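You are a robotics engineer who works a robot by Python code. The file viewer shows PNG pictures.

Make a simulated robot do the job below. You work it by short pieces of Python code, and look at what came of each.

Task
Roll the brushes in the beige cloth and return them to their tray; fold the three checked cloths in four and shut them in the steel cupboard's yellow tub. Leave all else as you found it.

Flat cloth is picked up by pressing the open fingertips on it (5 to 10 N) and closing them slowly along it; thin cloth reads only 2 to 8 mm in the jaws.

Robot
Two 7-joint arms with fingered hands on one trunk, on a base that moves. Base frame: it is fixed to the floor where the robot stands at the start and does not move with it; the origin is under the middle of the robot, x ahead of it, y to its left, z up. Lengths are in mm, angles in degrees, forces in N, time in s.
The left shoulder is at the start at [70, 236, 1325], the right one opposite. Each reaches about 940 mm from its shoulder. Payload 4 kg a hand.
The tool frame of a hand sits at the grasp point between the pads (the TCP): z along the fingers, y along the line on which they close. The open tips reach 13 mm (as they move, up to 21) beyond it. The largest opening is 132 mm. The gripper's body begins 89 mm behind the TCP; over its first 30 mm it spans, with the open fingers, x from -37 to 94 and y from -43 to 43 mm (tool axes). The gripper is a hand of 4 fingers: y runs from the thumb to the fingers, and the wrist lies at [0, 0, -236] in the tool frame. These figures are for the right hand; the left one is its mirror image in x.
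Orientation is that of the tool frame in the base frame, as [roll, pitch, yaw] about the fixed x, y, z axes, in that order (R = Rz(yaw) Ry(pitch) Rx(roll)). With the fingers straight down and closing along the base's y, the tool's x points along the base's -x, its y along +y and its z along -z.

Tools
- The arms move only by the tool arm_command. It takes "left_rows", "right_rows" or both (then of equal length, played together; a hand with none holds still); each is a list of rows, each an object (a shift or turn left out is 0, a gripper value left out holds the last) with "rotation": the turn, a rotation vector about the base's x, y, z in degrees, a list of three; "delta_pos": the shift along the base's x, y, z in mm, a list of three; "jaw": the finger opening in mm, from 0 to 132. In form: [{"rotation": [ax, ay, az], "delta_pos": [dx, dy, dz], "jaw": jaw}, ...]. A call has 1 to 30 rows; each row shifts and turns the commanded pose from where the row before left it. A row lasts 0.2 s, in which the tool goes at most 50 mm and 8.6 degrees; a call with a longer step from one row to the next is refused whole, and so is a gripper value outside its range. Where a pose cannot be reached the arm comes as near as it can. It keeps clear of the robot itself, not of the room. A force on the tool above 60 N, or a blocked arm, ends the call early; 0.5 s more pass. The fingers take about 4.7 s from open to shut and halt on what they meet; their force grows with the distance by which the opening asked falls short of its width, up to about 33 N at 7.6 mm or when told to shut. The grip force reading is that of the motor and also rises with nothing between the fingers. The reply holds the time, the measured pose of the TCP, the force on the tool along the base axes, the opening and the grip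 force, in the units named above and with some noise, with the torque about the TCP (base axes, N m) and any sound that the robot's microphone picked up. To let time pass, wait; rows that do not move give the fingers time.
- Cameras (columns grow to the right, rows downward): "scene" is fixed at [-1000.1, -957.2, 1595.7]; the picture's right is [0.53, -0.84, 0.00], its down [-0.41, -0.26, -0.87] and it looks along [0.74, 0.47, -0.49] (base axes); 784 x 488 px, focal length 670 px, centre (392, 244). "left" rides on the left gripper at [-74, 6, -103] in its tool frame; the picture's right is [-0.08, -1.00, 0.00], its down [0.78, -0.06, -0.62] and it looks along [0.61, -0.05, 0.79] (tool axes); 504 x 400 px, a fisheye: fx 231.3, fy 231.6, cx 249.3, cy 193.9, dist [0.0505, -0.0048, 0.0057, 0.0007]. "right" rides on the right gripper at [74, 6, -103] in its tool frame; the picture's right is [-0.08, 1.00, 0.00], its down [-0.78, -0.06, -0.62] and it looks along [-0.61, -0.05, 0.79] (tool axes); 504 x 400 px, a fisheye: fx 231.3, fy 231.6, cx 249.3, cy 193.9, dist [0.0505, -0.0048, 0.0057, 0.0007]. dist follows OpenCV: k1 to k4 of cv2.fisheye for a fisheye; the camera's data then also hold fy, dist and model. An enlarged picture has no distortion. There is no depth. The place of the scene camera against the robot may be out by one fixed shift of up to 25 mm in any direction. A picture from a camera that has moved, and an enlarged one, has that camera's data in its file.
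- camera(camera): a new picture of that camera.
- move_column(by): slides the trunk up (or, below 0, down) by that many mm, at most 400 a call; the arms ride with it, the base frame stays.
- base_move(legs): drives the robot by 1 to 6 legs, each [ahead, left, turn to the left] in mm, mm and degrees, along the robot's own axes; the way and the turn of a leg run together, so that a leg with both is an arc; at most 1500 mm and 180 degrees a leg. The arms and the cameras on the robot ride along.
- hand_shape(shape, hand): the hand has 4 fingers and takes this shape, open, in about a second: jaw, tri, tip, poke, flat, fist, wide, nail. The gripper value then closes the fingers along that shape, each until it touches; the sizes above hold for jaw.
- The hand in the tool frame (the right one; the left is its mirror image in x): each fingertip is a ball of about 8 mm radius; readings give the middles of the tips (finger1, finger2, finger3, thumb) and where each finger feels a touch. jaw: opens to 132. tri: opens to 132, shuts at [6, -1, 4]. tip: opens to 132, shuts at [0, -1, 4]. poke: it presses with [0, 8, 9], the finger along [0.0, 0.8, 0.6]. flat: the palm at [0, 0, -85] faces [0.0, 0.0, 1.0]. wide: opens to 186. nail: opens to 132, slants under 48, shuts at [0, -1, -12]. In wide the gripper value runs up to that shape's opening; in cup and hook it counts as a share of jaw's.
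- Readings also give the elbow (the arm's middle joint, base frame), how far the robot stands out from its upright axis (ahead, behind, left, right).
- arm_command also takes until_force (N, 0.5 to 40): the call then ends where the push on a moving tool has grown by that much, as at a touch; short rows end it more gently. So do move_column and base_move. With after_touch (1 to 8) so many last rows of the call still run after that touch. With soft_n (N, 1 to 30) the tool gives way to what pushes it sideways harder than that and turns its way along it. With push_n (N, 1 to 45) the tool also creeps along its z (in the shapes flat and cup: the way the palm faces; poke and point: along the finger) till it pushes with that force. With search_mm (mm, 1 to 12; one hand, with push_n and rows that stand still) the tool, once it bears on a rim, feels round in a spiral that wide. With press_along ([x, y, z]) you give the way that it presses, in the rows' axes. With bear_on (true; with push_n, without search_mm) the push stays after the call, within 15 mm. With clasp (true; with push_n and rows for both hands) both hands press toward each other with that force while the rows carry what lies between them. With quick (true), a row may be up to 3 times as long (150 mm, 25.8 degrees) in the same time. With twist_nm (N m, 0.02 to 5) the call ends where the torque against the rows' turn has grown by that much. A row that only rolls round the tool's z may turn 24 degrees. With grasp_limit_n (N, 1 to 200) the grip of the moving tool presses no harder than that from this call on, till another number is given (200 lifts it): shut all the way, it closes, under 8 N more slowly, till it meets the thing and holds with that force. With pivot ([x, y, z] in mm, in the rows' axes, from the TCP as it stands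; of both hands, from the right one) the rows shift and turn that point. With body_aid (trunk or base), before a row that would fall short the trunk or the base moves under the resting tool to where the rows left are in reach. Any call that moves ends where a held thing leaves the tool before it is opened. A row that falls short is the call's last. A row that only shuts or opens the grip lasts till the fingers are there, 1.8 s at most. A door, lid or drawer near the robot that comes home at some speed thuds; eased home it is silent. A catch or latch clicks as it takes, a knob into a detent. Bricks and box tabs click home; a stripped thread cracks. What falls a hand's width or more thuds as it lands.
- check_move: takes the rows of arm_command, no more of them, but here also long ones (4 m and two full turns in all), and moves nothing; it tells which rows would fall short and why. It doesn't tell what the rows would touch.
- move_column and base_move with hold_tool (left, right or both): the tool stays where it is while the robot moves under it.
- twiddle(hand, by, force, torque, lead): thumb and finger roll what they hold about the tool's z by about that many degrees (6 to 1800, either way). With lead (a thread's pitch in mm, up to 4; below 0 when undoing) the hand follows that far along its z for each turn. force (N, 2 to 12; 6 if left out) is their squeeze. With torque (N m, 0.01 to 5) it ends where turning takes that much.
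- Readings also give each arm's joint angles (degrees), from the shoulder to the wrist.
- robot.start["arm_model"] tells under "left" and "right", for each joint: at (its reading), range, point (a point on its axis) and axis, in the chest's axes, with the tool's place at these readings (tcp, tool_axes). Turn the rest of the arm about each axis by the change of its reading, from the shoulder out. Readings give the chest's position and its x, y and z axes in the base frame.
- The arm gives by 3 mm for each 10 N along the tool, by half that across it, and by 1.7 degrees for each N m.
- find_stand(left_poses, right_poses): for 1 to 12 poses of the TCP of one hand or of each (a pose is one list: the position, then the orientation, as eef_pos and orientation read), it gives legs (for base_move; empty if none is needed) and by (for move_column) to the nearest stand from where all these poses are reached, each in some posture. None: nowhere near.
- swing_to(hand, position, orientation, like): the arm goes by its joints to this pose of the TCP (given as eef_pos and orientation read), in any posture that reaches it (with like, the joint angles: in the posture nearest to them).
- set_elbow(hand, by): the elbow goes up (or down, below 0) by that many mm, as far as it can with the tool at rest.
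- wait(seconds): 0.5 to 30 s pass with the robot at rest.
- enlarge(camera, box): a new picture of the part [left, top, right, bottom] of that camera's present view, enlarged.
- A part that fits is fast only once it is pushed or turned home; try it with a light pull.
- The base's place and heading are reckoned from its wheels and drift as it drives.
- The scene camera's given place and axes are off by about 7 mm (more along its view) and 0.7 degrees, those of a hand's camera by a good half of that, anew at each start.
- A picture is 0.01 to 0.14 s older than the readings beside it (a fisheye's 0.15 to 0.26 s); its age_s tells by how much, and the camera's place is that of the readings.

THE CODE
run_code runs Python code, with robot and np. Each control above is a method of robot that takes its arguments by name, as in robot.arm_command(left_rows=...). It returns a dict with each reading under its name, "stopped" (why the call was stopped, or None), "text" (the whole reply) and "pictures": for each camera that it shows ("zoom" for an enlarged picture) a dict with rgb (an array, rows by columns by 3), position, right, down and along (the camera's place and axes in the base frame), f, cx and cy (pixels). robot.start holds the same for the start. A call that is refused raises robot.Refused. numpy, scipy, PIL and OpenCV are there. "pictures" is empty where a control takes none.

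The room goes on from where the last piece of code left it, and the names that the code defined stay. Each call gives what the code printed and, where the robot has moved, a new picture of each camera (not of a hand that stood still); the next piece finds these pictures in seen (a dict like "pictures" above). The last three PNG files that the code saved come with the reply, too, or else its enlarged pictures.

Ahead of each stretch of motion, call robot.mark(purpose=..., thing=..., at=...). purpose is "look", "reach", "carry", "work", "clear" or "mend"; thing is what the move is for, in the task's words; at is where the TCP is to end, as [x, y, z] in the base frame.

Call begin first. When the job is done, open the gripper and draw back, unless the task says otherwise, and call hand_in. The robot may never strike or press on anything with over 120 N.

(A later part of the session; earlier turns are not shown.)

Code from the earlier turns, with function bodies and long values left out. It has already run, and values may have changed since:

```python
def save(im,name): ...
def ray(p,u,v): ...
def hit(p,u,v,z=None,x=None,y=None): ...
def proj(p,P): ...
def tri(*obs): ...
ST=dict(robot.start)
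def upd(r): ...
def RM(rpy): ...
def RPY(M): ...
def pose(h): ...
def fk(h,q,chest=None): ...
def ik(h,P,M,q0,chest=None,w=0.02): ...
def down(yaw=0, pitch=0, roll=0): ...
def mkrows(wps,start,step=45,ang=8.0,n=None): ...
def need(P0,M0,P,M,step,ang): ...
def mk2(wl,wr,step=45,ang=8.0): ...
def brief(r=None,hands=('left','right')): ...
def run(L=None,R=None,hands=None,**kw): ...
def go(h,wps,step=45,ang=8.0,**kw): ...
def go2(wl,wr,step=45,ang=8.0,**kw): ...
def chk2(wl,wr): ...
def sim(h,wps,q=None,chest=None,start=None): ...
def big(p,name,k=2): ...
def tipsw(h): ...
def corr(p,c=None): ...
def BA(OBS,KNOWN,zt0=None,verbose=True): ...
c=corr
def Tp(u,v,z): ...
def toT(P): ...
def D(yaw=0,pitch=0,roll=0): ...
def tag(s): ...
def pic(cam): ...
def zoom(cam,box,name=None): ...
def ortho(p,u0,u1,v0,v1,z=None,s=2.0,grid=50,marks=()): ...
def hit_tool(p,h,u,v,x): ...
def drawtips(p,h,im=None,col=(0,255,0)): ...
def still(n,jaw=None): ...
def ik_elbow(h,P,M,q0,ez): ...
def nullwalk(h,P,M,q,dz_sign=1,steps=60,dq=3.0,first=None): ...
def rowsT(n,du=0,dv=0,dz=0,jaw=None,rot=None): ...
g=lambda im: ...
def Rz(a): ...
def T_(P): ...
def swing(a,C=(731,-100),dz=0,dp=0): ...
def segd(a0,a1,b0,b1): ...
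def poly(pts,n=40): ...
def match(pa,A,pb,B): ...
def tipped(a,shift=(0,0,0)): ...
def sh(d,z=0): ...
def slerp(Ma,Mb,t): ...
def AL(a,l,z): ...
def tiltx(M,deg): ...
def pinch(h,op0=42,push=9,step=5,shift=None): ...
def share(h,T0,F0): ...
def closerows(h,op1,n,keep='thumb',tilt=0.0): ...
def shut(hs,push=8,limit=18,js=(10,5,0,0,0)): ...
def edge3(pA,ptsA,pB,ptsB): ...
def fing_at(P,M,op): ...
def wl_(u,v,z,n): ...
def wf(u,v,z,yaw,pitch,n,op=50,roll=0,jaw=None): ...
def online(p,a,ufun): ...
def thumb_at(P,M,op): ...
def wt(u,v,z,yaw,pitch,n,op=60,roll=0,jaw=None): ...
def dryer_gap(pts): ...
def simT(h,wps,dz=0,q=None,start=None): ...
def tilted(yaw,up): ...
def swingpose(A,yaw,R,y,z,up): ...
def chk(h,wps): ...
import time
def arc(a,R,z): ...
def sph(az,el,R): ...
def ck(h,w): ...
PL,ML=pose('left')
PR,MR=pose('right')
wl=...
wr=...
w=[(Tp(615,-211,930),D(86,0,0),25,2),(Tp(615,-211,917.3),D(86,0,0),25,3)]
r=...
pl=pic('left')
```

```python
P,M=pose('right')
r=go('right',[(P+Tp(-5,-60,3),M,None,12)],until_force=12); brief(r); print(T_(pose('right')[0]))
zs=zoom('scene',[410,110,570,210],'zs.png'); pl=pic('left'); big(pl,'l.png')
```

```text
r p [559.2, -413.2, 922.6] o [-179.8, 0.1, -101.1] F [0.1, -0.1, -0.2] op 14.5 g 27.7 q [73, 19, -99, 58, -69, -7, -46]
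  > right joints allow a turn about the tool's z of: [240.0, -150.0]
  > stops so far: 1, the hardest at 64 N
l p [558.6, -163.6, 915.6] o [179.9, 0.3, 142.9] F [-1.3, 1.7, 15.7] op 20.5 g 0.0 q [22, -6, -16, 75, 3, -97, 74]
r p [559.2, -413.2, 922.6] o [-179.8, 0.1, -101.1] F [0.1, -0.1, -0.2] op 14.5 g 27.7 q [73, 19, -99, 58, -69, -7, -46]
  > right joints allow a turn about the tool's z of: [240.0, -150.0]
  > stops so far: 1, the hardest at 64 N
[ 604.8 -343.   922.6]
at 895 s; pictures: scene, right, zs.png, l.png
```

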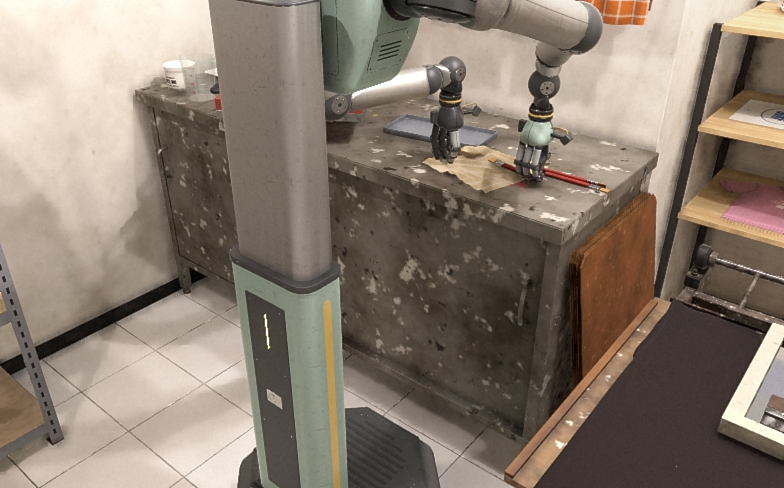

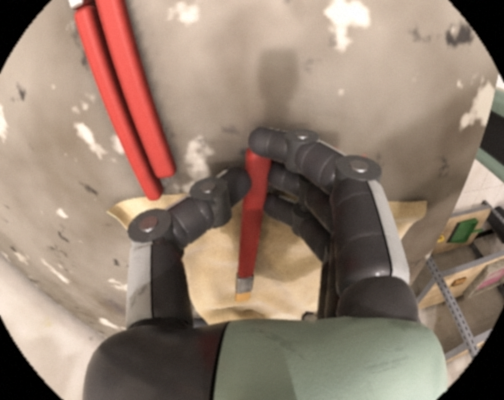

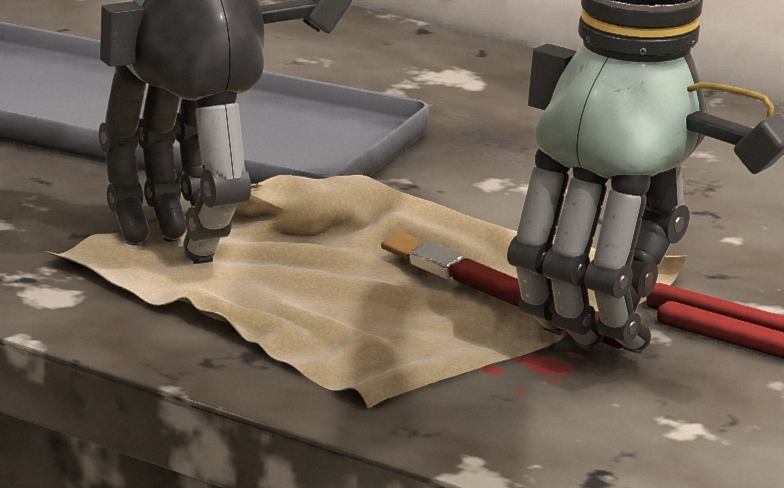

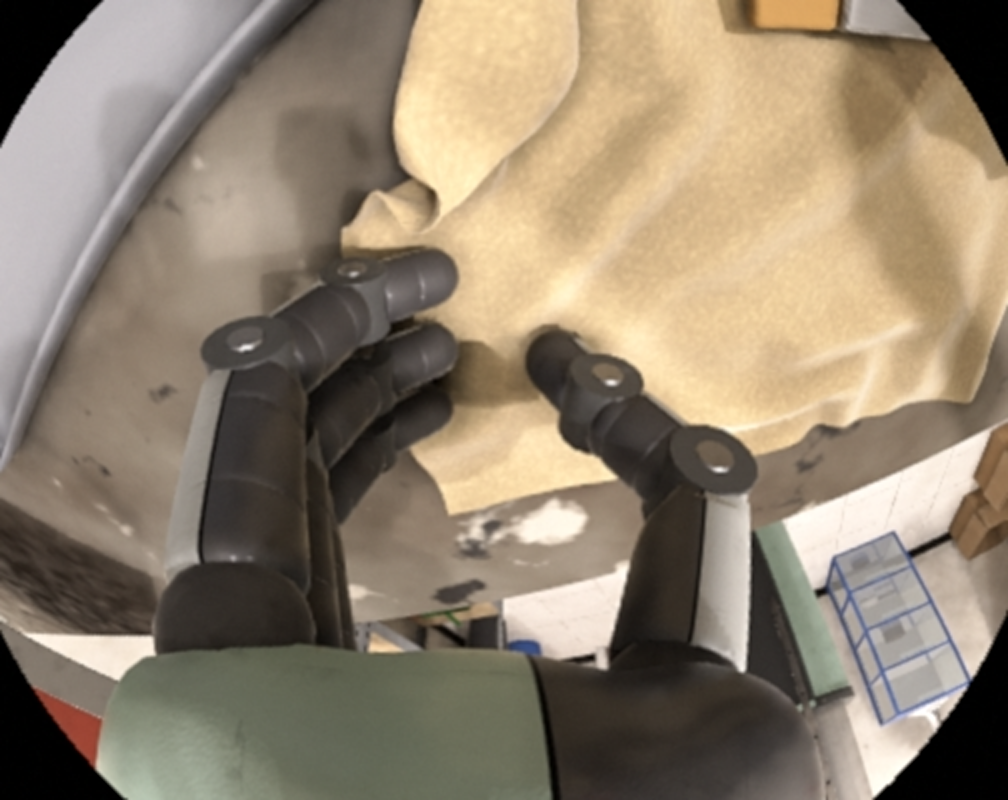

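```python
robot.mark(purpose='mend',thing='beige cloth',at=list(map(float,Tp(665,-150,990))))
PL,ML=pose('left')
w=[(PL+Tp(0,0,25),ML,None,3),(Tp(665,-150,995),D(-5,12,0),40,6)]
t=ck('left',w); print(t)
if 'every row' in t:
    r=go('left',w); brief(None,('left',)); pl=pic('left'); big(pl,'l.png'); save(ortho(pl,580,780,-360,-30,z=910,s=2.8),'o.png'); zs=zoom('scene',[440,125,560,200],'zs.png')
```

```text
every row is in reach
l p [640.4, -227.9, 986.9] o [178.8, 11.6, 167.9] F [-1.3, 0.9, 0.8] op 39.2 g 0.1 q [33, -10, -24, 67, 17, -91, 93]
  > left joints allow a turn about the tool's z of: [360.0, -70.0]
  > stops so far: 1, the hardest at 64 N
l p [640.4, -227.9, 986.9] o [178.8, 11.6, 167.9] F [-1.3, 0.9, 0.8] op 39.2 g 0.1 q [33, -10, -24, 67, 17, -91, 93]
at 898 s; pictures: scene, left, l.png, o.png, zs.png
```

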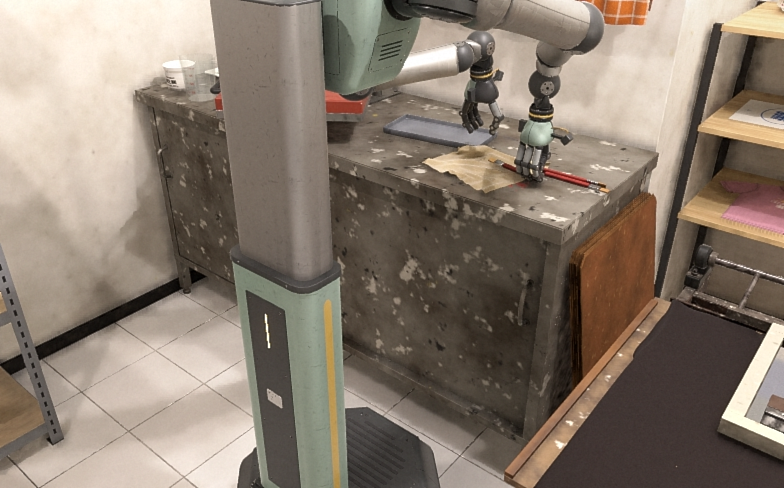

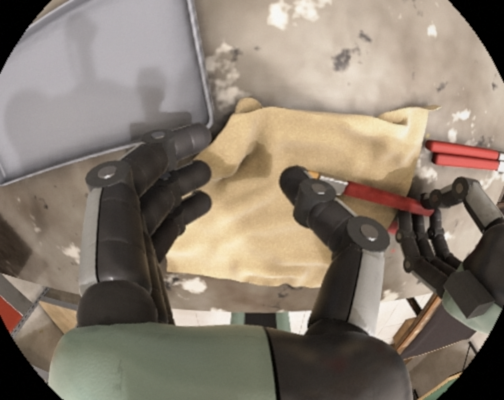

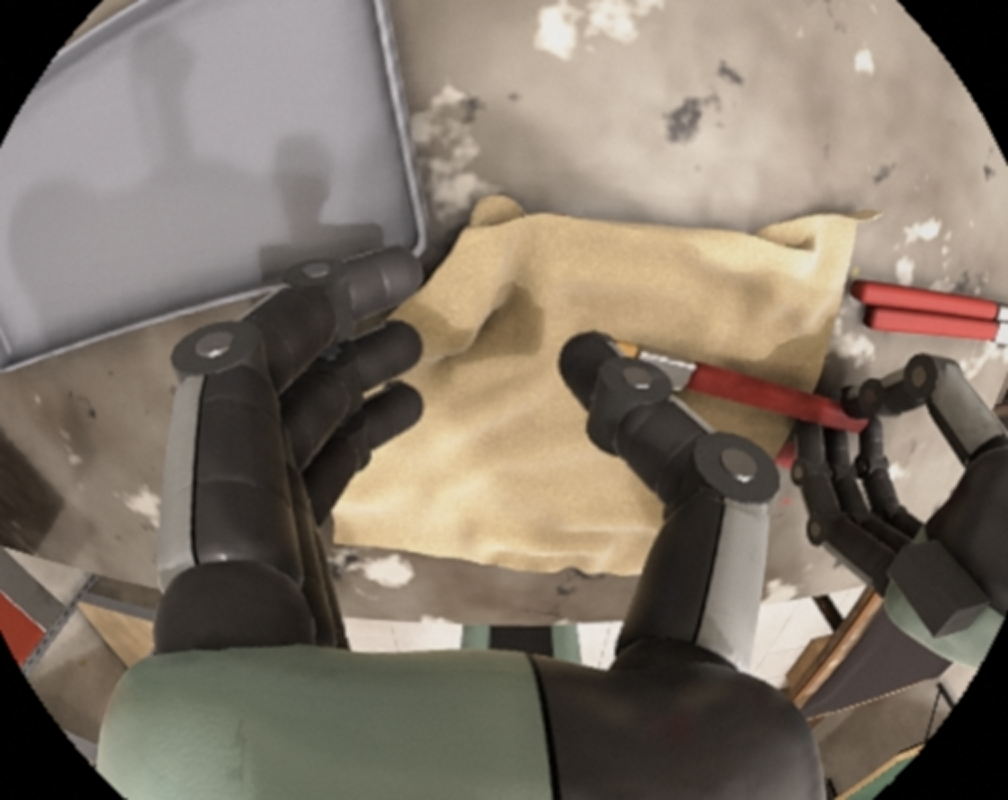

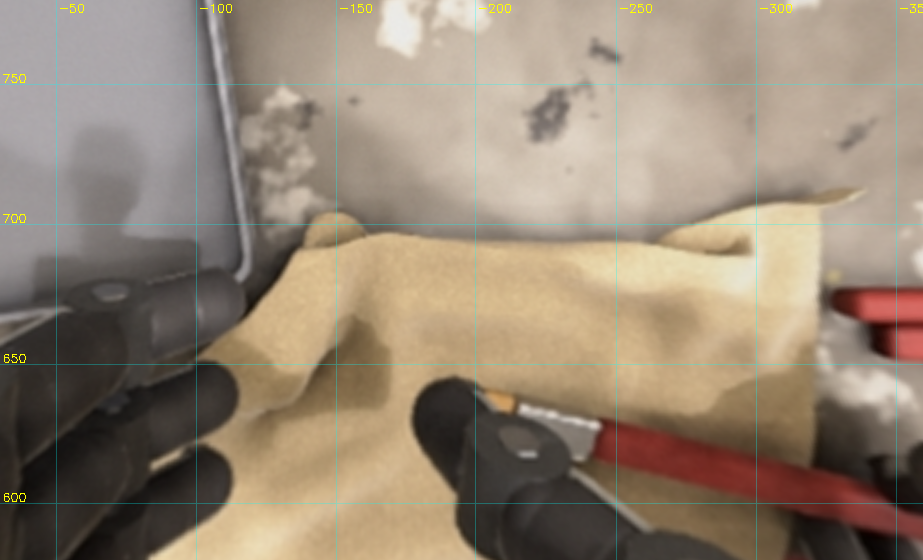

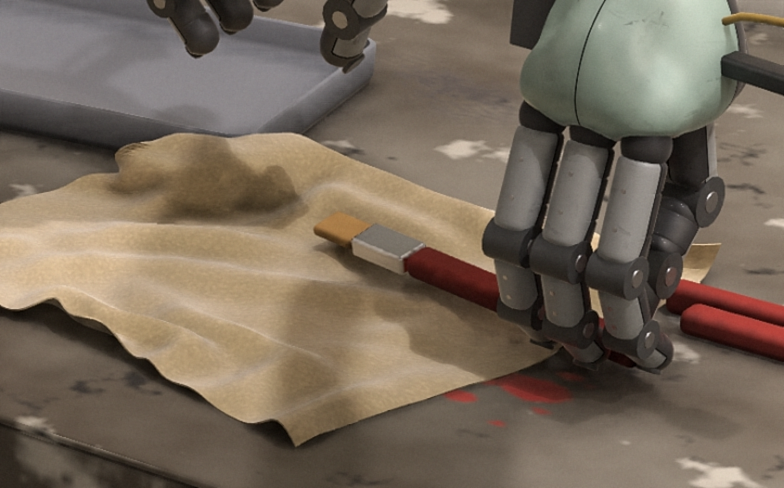

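```python
zl=zoom('left',[185,75,305,195],'zl.png'); zl2=zoom('left',[345,70,455,180],'zl2.png')
print('near right',T_(hit(c(zs),298,446,z=904)),'near left',T_(hit(c(pl),168,271,z=904)))
zs2=zoom('scene',[450,135,510,172],'zs2.png')
```

```text
near right [ 459.9 -290.4  904. ] near left [504.9 -46.1 904. ]
at 898 s; pictures: zl.png, zl2.png, zs2.png
```

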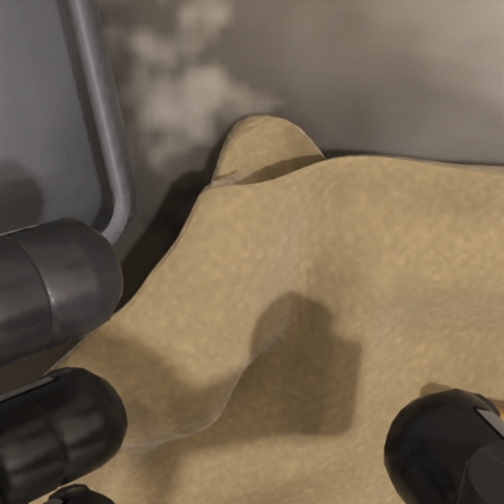

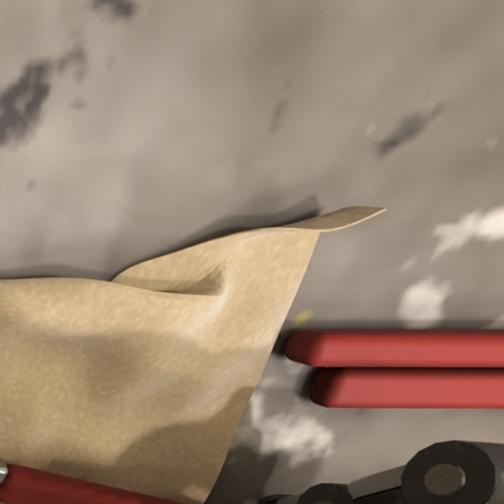

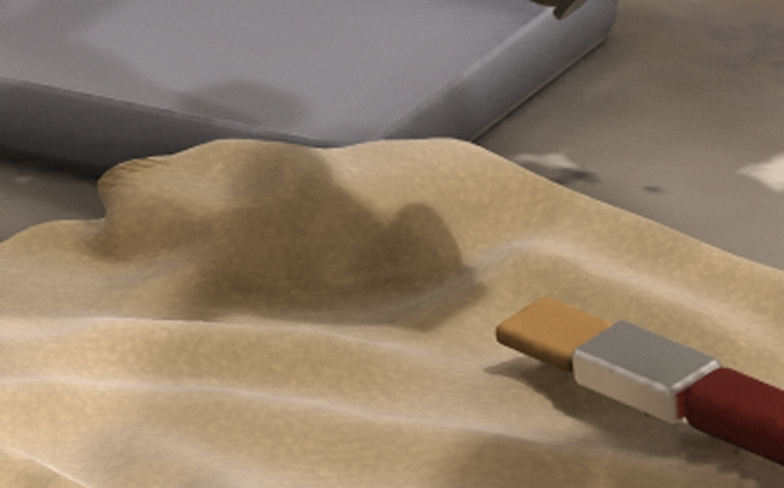

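```python
print('corner',*[T_(x) if i==0 else x for i,x in enumerate(tri((c(zl2),386,209),(c(zs),720,243)))])
robot.mark(purpose='mend',thing='brush',at=list(map(float,Tp(588,-492,917.5))))
P,M=pose('right')
w=[(Tp(598,-400,928),M,None,3),(Tp(588,-490,926),M,None,4),(Tp(588,-492,917),M,None,2),(Tp(588,-492,917),M,27,3),(Tp(592,-485,960),M,27,2),(Tp(690,-335,975),D(88,18,3),24,6)]
t=ck('right',w); print(t)
PL,ML=pose('left')
wl=[(PL,ML,None,3),(PL,ML,None,4),(PL,ML,None,2),(PL,ML,None,3),(PL,ML,None,2),(Tp(650,-110,995),D(-5,14,-3),40,6)]
r=chk2(wl,w)
if 'every row' in r['text']:
    r=go2(wl,w); brief(r); pr=pic('right'); pl=pic('left'); big(pr,'r.png'); zs=zoom('scene',[490,135,620,216],'zs.png')
```

```text
corner [ 712.5 -333.8  918. ] [1.2, 1.2]
every row is in reach
every row is in reach
left fingertips at the last pose, as now bent (base frame): [[661.0, -165.0, 996.0], [639.0, -160.0, 990.0], [617.0, -156.0, 984.0], [626.0, -216.0, 993.0]]
right fingertips at the last pose, as now bent (base frame): [[635.0, -436.0, 970.0], [631.0, -411.0, 966.0], [637.0, -389.0, 969.0], [654.0, -415.0, 979.0]]
l p [631.5, -186.6, 995.2] o [-178.4, 14.1, 168.0] F [-1.2, 1.2, 1.0] op 39.2 g 0.2 q [27, -7, -19, 79, 16, -92, 89]
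r p [644.0, -414.2, 975.6] o [-162.4, 3.4, -97.6] F [0.7, -0.8, -0.1] op 23.5 g 0.0 q [76, 24, -97, 66, -57, -16, -50]
  > left joints allow a turn about the tool's z of: [360.0, -120.0]
  > right joints allow a turn about the tool's z of: [360.0, -150.0]
  > stops so far: 1, the hardest at 64 N
l p [631.5, -186.6, 995.2] o [-178.4, 14.1, 168.0] F [-1.2, 1.2, 1.0] op 39.2 g 0.2 q [27, -7, -19, 79, 16, -92, 89]
r p [644.0, -414.2, 975.6] o [-162.4, 3.4, -97.6] F [0.7, -0.8, -0.1] op 23.5 g 0.0 q [76, 24, -97, 66, -57, -16, -50]
  > left joints allow a turn about the tool's z of: [360.0, -120.0]
  > right joints allow a turn about the tool's z of: [360.0, -150.0]
  > stops so far: 1, the hardest at 64 N
at 904 s; pictures: scene, right, left, r.png, zs.png
```

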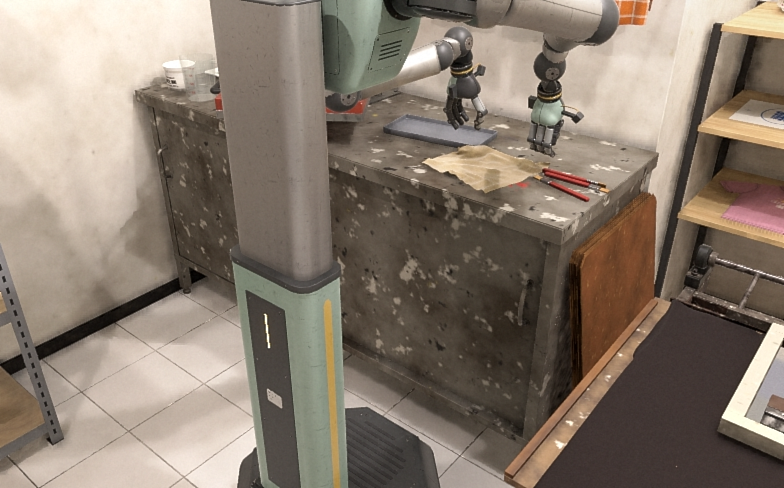

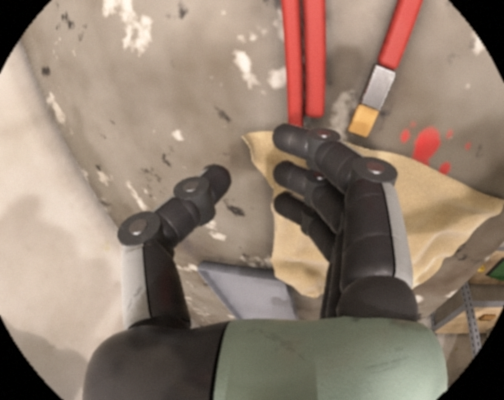

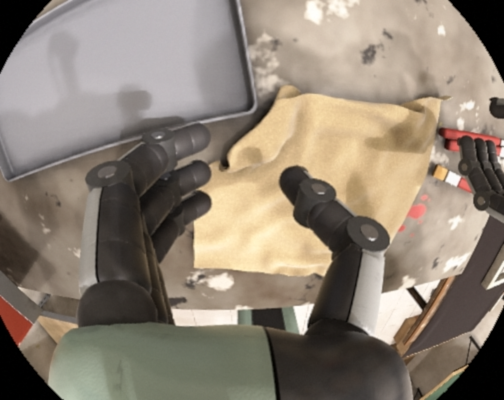

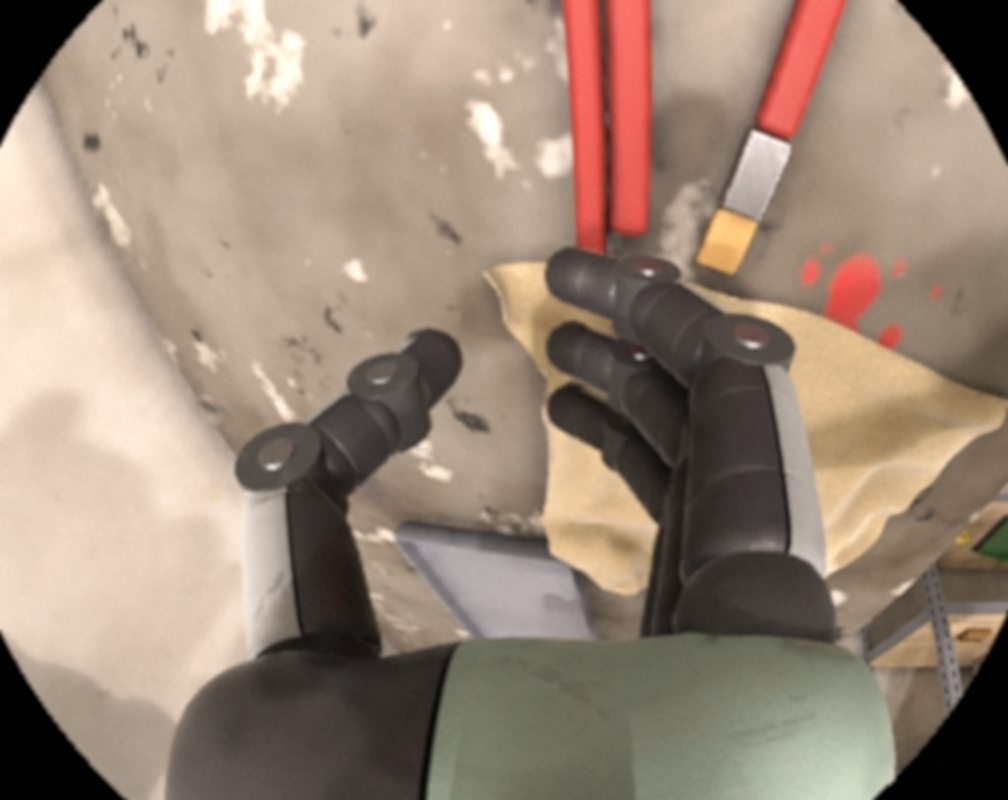

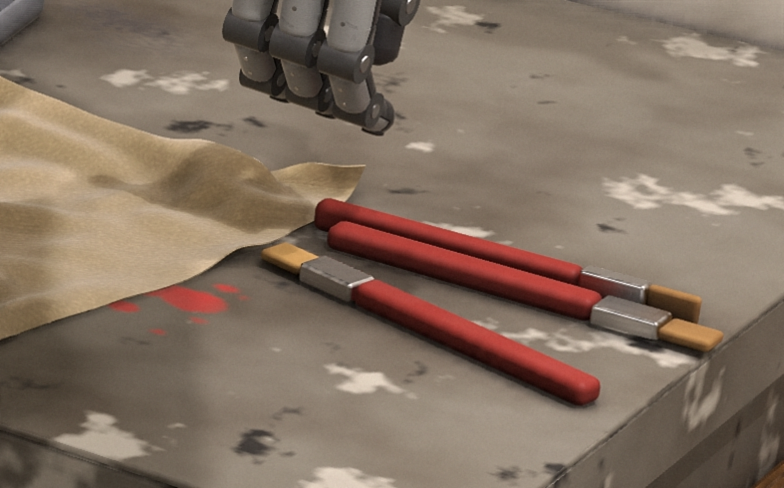

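```python
robot.mark(purpose='mend',thing='beige cloth',at=list(map(float,Tp(700,-296,916))))
r=robot.base_move(legs=[[80,0,0]],hold_tool='both'); upd(r); brief(r); print(ST['robot x, y, heading'],T_(np.array(ST['chest position'])))
w=[wt(722,-300,945,90,6,3,op=40,jaw=40),wt(721,-299,914,90,0,4,op=40,jaw=40)]
t=ck('right',w); print(t)
if 'every row' in t:
    r=go('right',w); brief(None,('right',)); pr=pic('right'); big(pr,'r.png'); print([T_(x) for x in tipsw('right')])
```

```text
l p [629.1, -186.0, 995.1] o [-178.5, 14.1, 168.1] F [-1.1, 1.2, 0.6] op 39.2 g 0.1 q [16, -1, -26, 97, 20, -98, 92]
r p [641.9, -413.0, 975.1] o [-162.4, 3.4, -97.6] F [0.7, -0.8, 0.7] op 23.5 g 0.0 q [74, 33, -96, 88, -60, -25, -40]
  > stops so far: 1, the hardest at 64 N
[55.0, -192.2, -6.5] [  83.  -183.5 1447.9]
every row is in reach
r p [650.1, -379.1, 918.1] o [179.8, -0.2, -96.8] F [0.6, -0.3, 0.4] op 39.2 g 0.0 q [72, 11, -99, 50, -69, -6, -51]
  > right joints allow a turn about the tool's z of: [360.0, -150.0]
  > stops so far: 1, the hardest at 64 N
r p [650.1, -379.1, 918.1] o [179.8, -0.2, -96.8] F [0.6, -0.3, 0.4] op 39.2 g 0.0 q [72, 11, -99, 50, -69, -6, -51]
[array([ 663. , -321.4,  912. ]), array([ 662.8, -298.5,  913.2]), array([ 663.2, -275.3,  913.3]), array([ 720.1, -298.5,  914.5])]
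at 909 s; pictures: scene, right, r.png
```

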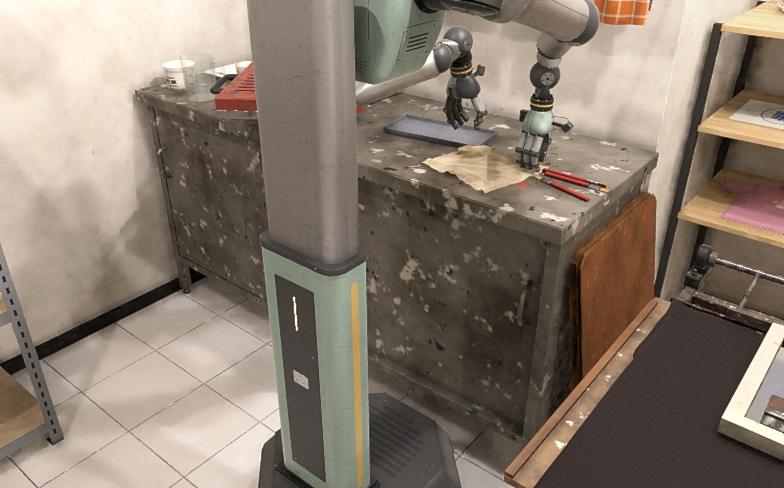

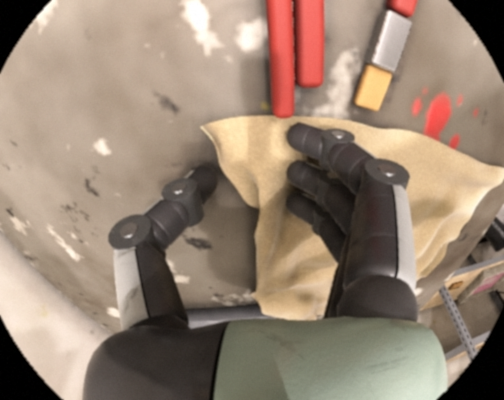

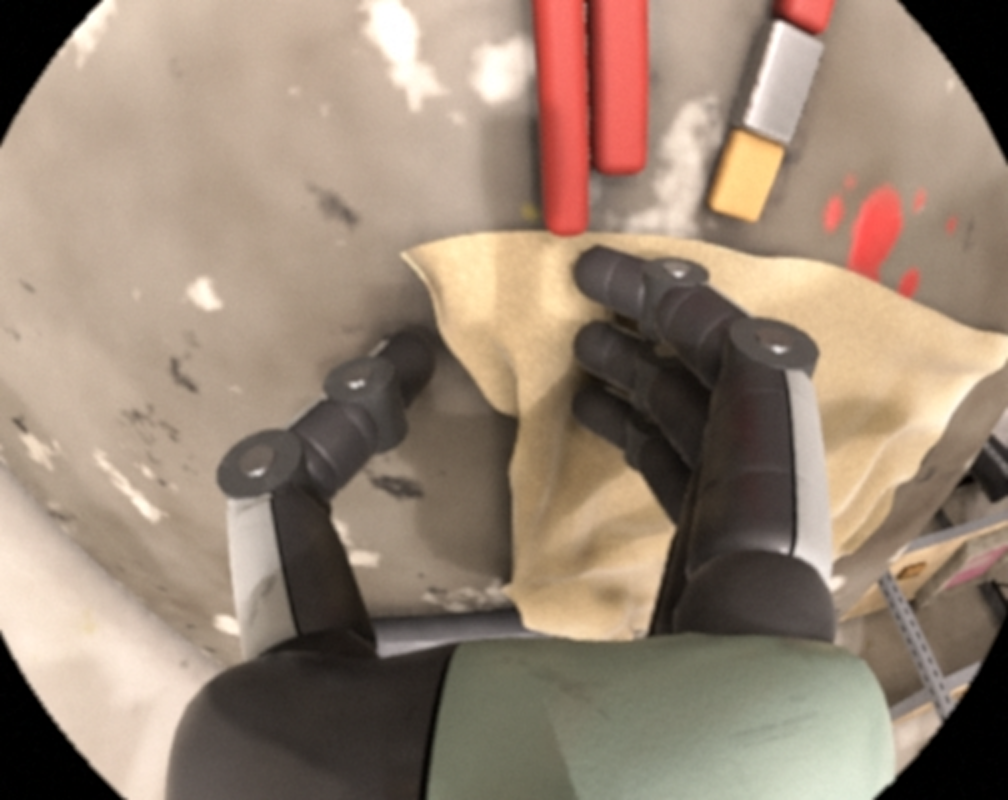

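```python
r=run(R=[dict(delta_pos=list(map(float,Tp(0,4,-1))),rotation=[0,0,0])])
r=run(R=closerows('right',16,7,keep=None,tilt=0.8),push_n=8,grasp_limit_n=20)
r=shut(['right'],push=6,limit=20); brief(None,('right',))
P,M=pose('right'); PL,ML=pose('left')
w=[(P+Tp(-3,0,25),M,None,3),(Tp(660,-310,1040),D(88,12,6),None,6)]
t=ck('right',w); print(t)
r=go('right',w); brief(r,('right',)); pr=pic('right'); pl=pic('left'); big(pl,'l.png'); zs=zoom('scene',[420,95,580,195],'zs.png')
```

```text
r p [651.3, -375.0, 917.7] o [179.9, -0.3, -96.9] F [0.2, -0.8, 1.1] op 39.5 g 0.0 q [72, 10, -99, 49, -69, -6, -51]
  > right joints allow a turn about the tool's z of: [360.0, -150.0]
  > stops so far: 1, the hardest at 64 N
r p [651.3, -374.4, 914.7] o [179.4, 0.0, -96.7] F [0.6, -0.7, 4.9] op 13.2 g 8.1 q [72, 10, -99, 48, -69, -5, -52]
  > right joints allow a turn about the tool's z of: [360.0, -150.0]
  > stops so far: 1, the hardest at 64 N
r p [652.0, -374.3, 916.9] o [179.4, 0.0, -96.7] F [1.0, -0.8, 6.8] op 4.0 g 20.3 q [72, 10, -99, 48, -70, -5, -52]
  > right joints allow a turn about the tool's z of: [360.0, -150.0]
  > stops so far: 1, the hardest at 64 N
r p [652.0, -374.3, 916.9] o [179.4, 0.0, -96.7] F [1.0, -0.8, 6.8] op 4.0 g 20.3 q [72, 10, -99, 48, -70, -5, -52]
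every row is in reach
STOPPED: stopped in row 9 (right hand): the held thing left the tool; the commanded pose is now the measured one
r p [616.1, -388.7, 1037.5] o [-168.2, 6.3, -98.0] F [0.4, -0.9, -0.1] op 0.0 g 19.6 q [77, 34, -89, 94, -72, -18, -32]
  > right joints allow a turn about the tool's z of: [210.0, -160.0]
  > stops so far: 1, the hardest at 64 N
  > stopped in row 9 (right hand): the held thing left the tool; the commanded pose is now the measured one
STOPPED: stopped in row 9 (right hand): the held thing left the tool; the commanded pose is now the measured one
r p [616.1, -388.7, 1037.5] o [-168.2, 6.3, -98.0] F [0.4, -0.9, -0.1] op 0.0 g 19.6 q [77, 34, -89, 94, -72, -18, -32]
  > right joints allow a turn about the tool's z of: [210.0, -160.0]
  > stops so far: 1, the hardest at 64 N
  > stopped in row 9 (right hand): the held thing left the tool; the commanded pose is now the measured one
at 916 s; pictures: scene, right, l.png, zs.png
```

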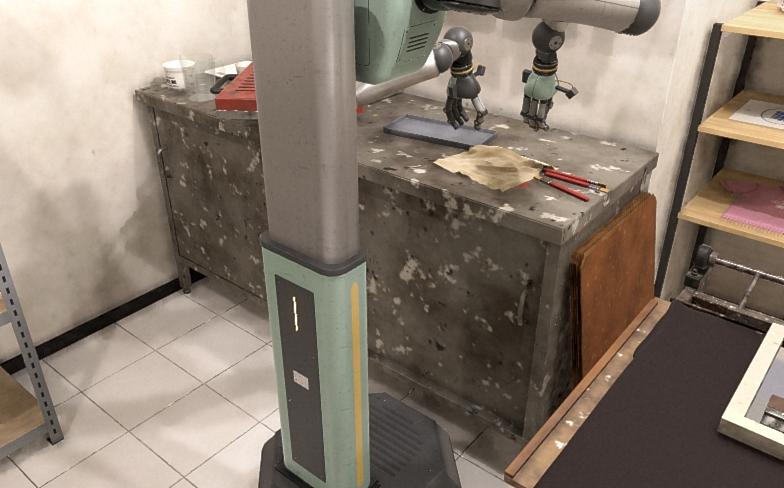

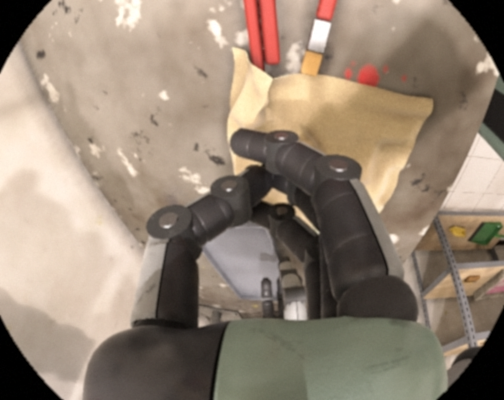

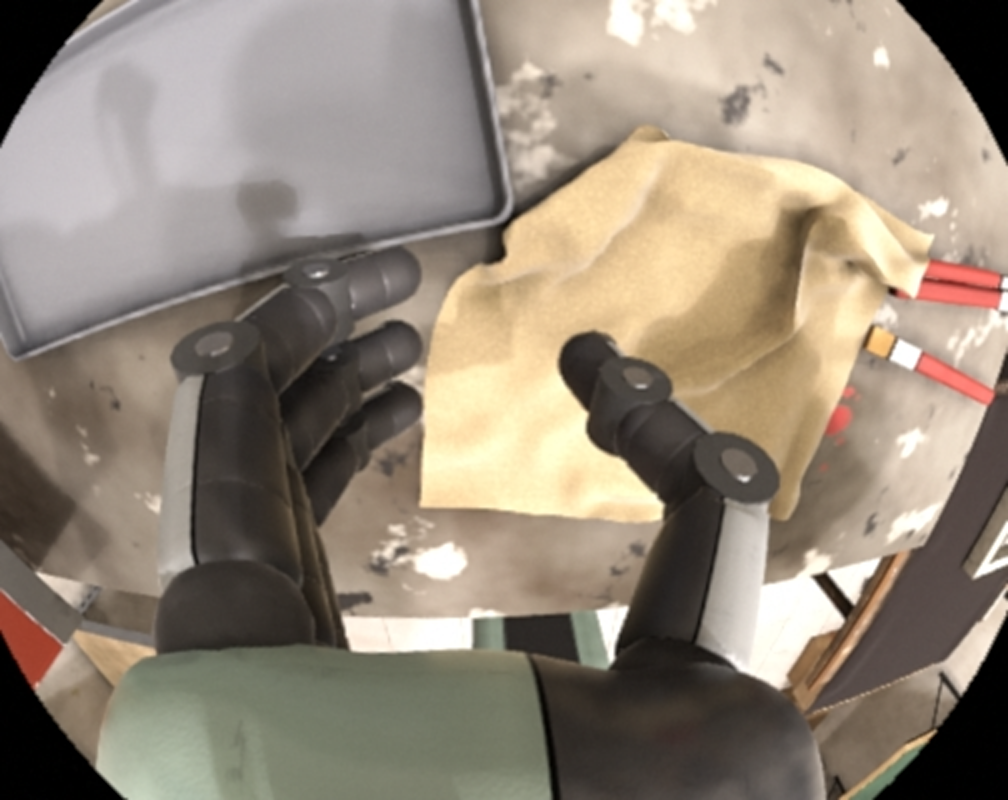

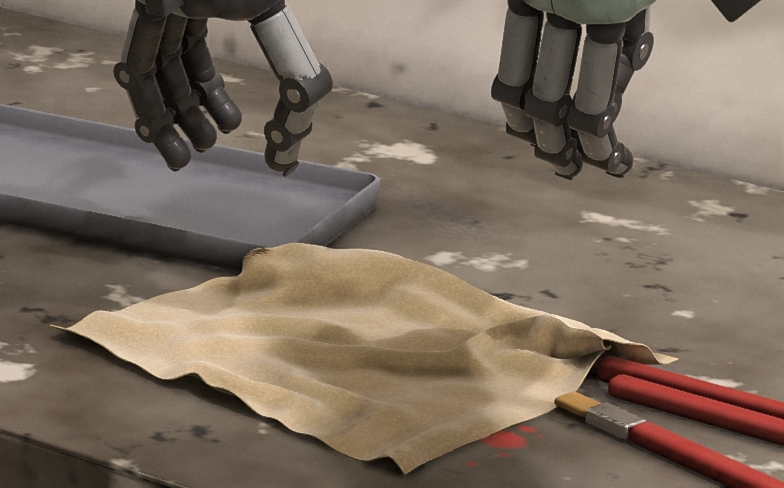

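```python
print(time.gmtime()[3:6])
zr=zoom('right',[200,30,370,190],'zr.png'); zl=zoom('left',[360,60,490,190],'zl.png'); zs=zoom('scene',[500,145,570,189],'zs.png')
```

```text
(22, 17, 25)
at 916 s; pictures: zr.png, zl.png, zs.png
```

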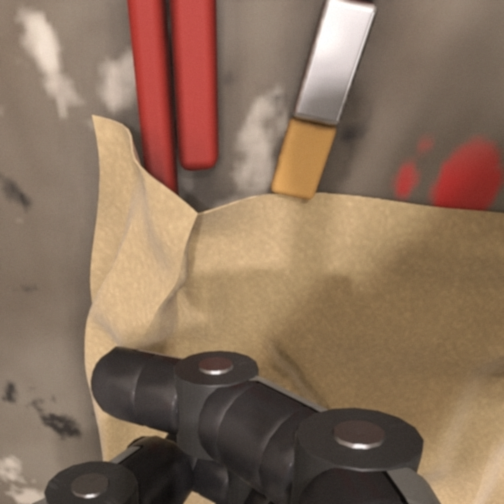

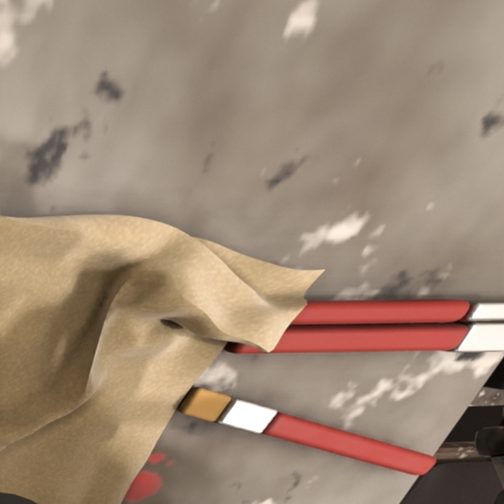

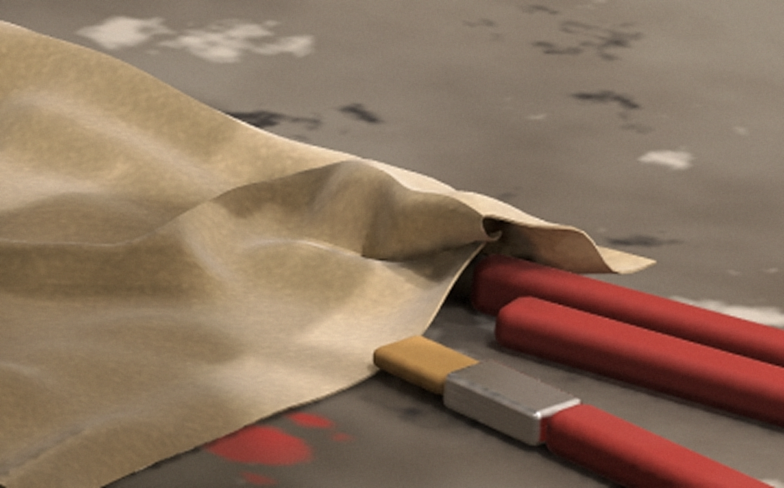

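```python
w=[wt(728,-290,965,90,3,6,op=70,jaw=70),wt(727,-290,914,90,0,5,op=70,jaw=70)]
t=ck('right',w); print(t)
if 'every row' in t:
    r=go('right',w); print([T_(x) for x in tipsw('right')])
    r=run(R=closerows('right',16,11,keep=None,tilt=1.2),push_n=7,grasp_limit_n=14)
    r=shut(['right'],push=5,limit=14); brief(None,('right',)); pr=pic('right'); big(pr,'r.png')
```

```text
every row is in reach
r p [643.1, -369.4, 917.7] o [180.0, 0.1, -96.8] F [0.0, -0.4, 0.3] op 70.0 g 0.1 q [71, 12, -97, 53, -70, -8, -49]
  > right joints allow a turn about the tool's z of: [360.0, -150.0]
  > stops so far: 1, the hardest at 64 N
[array([ 640.2, -312.4,  912.8]), array([ 639.4, -289.5,  912.6]), array([ 639.5, -266.3,  912.5]), array([ 727.6, -289.1,  915.2])]
r p [646.1, -369.7, 917.7] o [179.7, -0.1, -96.9] F [2.6, -1.1, 7.9] op 20.8 g 4.3 q [71, 11, -97, 50, -70, -7, -50]
  > right joints allow a turn about the tool's z of: [360.0, -150.0]
  > stops so far: 1, the hardest at 64 N
r p [644.3, -369.6, 916.5] o [178.7, 0.1, -96.9] F [0.8, -0.6, 5.5] op 4.0 g 14.5 q [71, 10, -97, 49, -71, -6, -51]
  > right joints allow a turn about the tool's z of: [360.0, -150.0]
  > stops so far: 1, the hardest at 64 N
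r p [644.3, -369.6, 916.5] o [178.7, 0.1, -96.9] F [0.8, -0.6, 5.5] op 4.0 g 14.5 q [71, 10, -97, 49, -71, -6, -51]
at 923 s; pictures: scene, right, r.png
```

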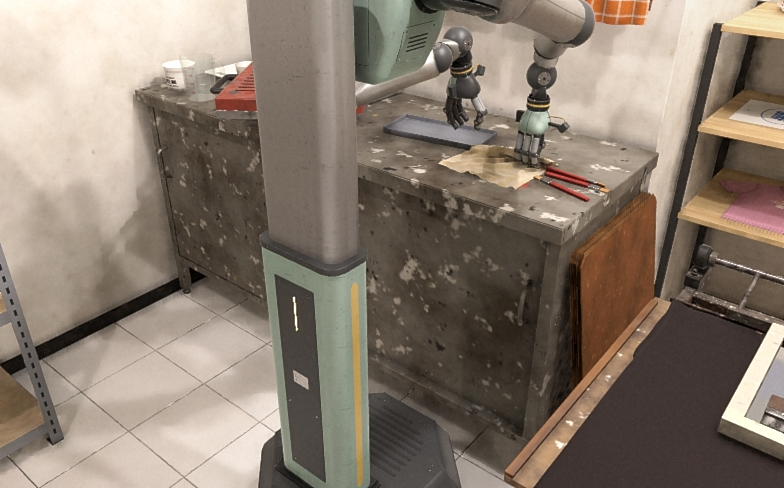

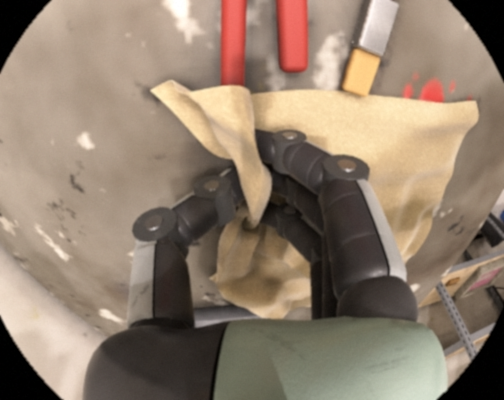

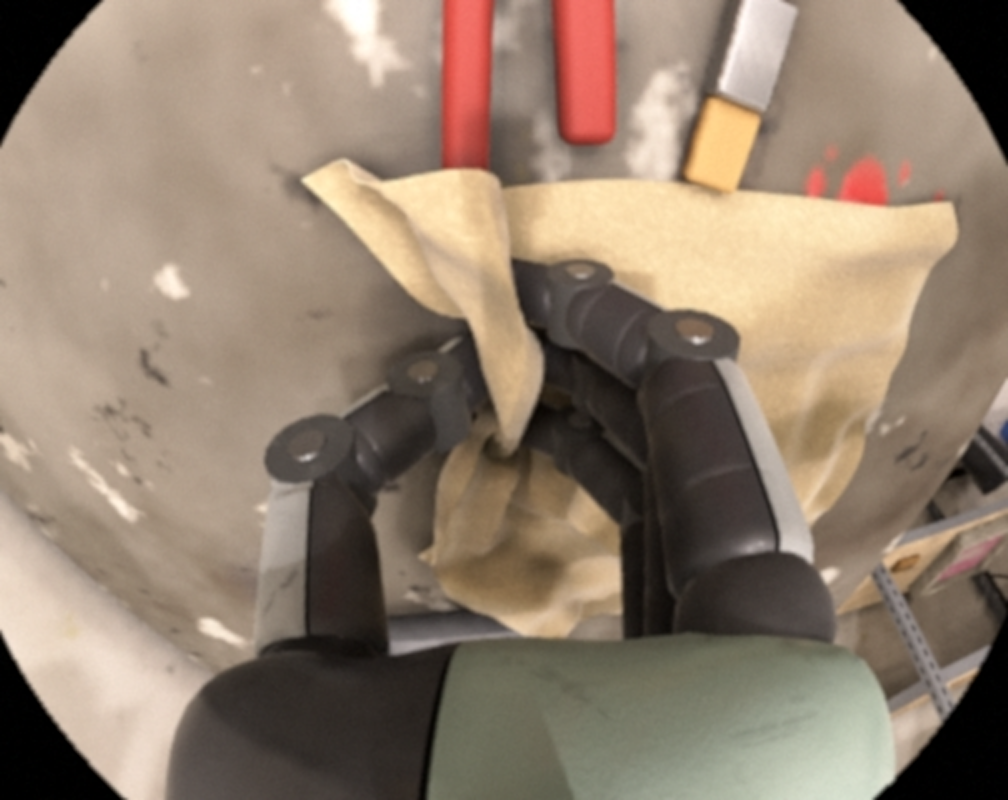

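```python
P,M=pose('right')
w=[(P+Tp(-3,3,25),M,None,3),(Tp(650,-275,1020),D(88,10,6),None,5),(Tp(620,-265,1125),D(86,24,12),None,6)]
t=ck('right',w); print(t)
r=go('right',w); brief(r,('right',)); pr=pic('right'); pl=pic('left'); big(pl,'l.png'); zs=zoom('scene',[420,75,600,195],'zs.png')
```

```text
every row is in reach
r p [582.5, -337.7, 1123.1] o [-156.5, 12.6, -95.7] F [0.6, -1.1, 0.3] op 1.8 g 14.0 q [82, 38, -87, 117, -72, -26, -15]
  > right joints allow a turn about the tool's z of: [190.0, -160.0]
  > stops so far: 1, the hardest at 64 N
r p [582.5, -337.7, 1123.1] o [-156.5, 12.6, -95.7] F [0.6, -1.1, 0.3] op 1.8 g 14.0 q [82, 38, -87, 117, -72, -26, -15]
  > right joints allow a turn about the tool's z of: [190.0, -160.0]
  > stops so far: 1, the hardest at 64 N
at 928 s; pictures: scene, right, l.png, zs.png
```

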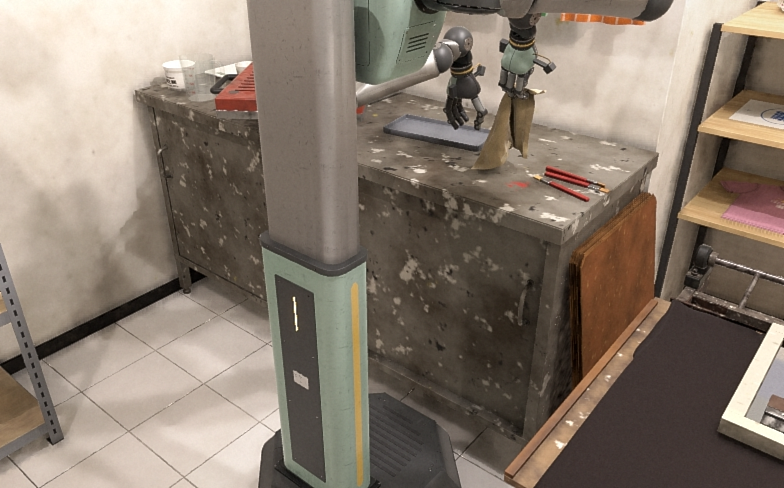

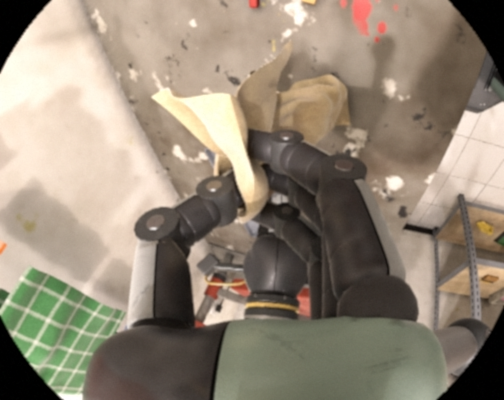

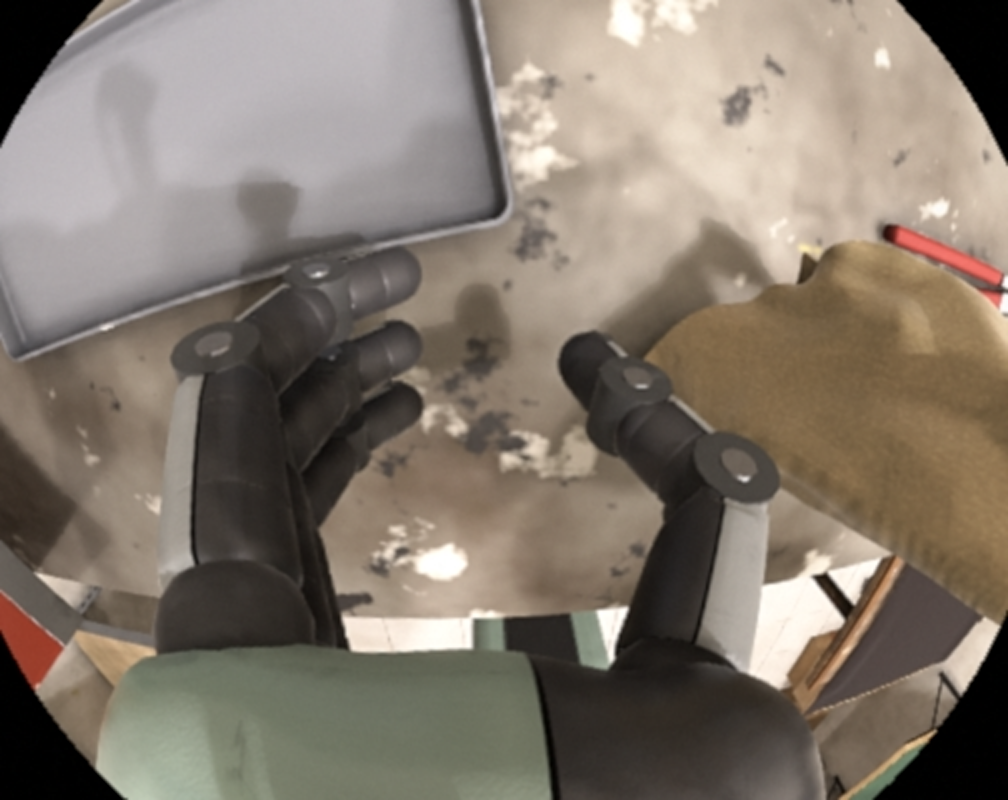

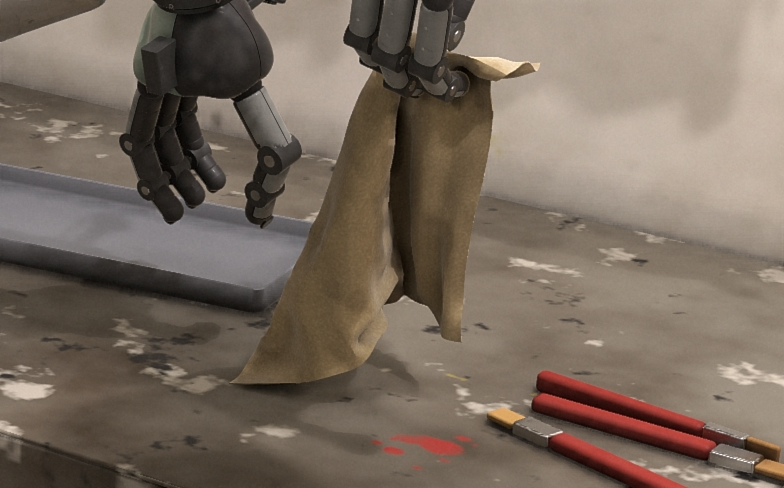

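```python
zl=zoom('left',[310,90,503,290],'zl.png'); zr=zoom('right',[140,20,370,230],'zr.png')
print('NL',T_(hit(c(zs),232,382,z=903)),'NR',T_(tri((c(zs),461,342),(c(pr),291,43))[0]))
```

```text
NL [ 569.8 -174.2  903. ] NR [ 639.5 -294.9  942.3]
at 929 s; pictures: zl.png, zr.png
```

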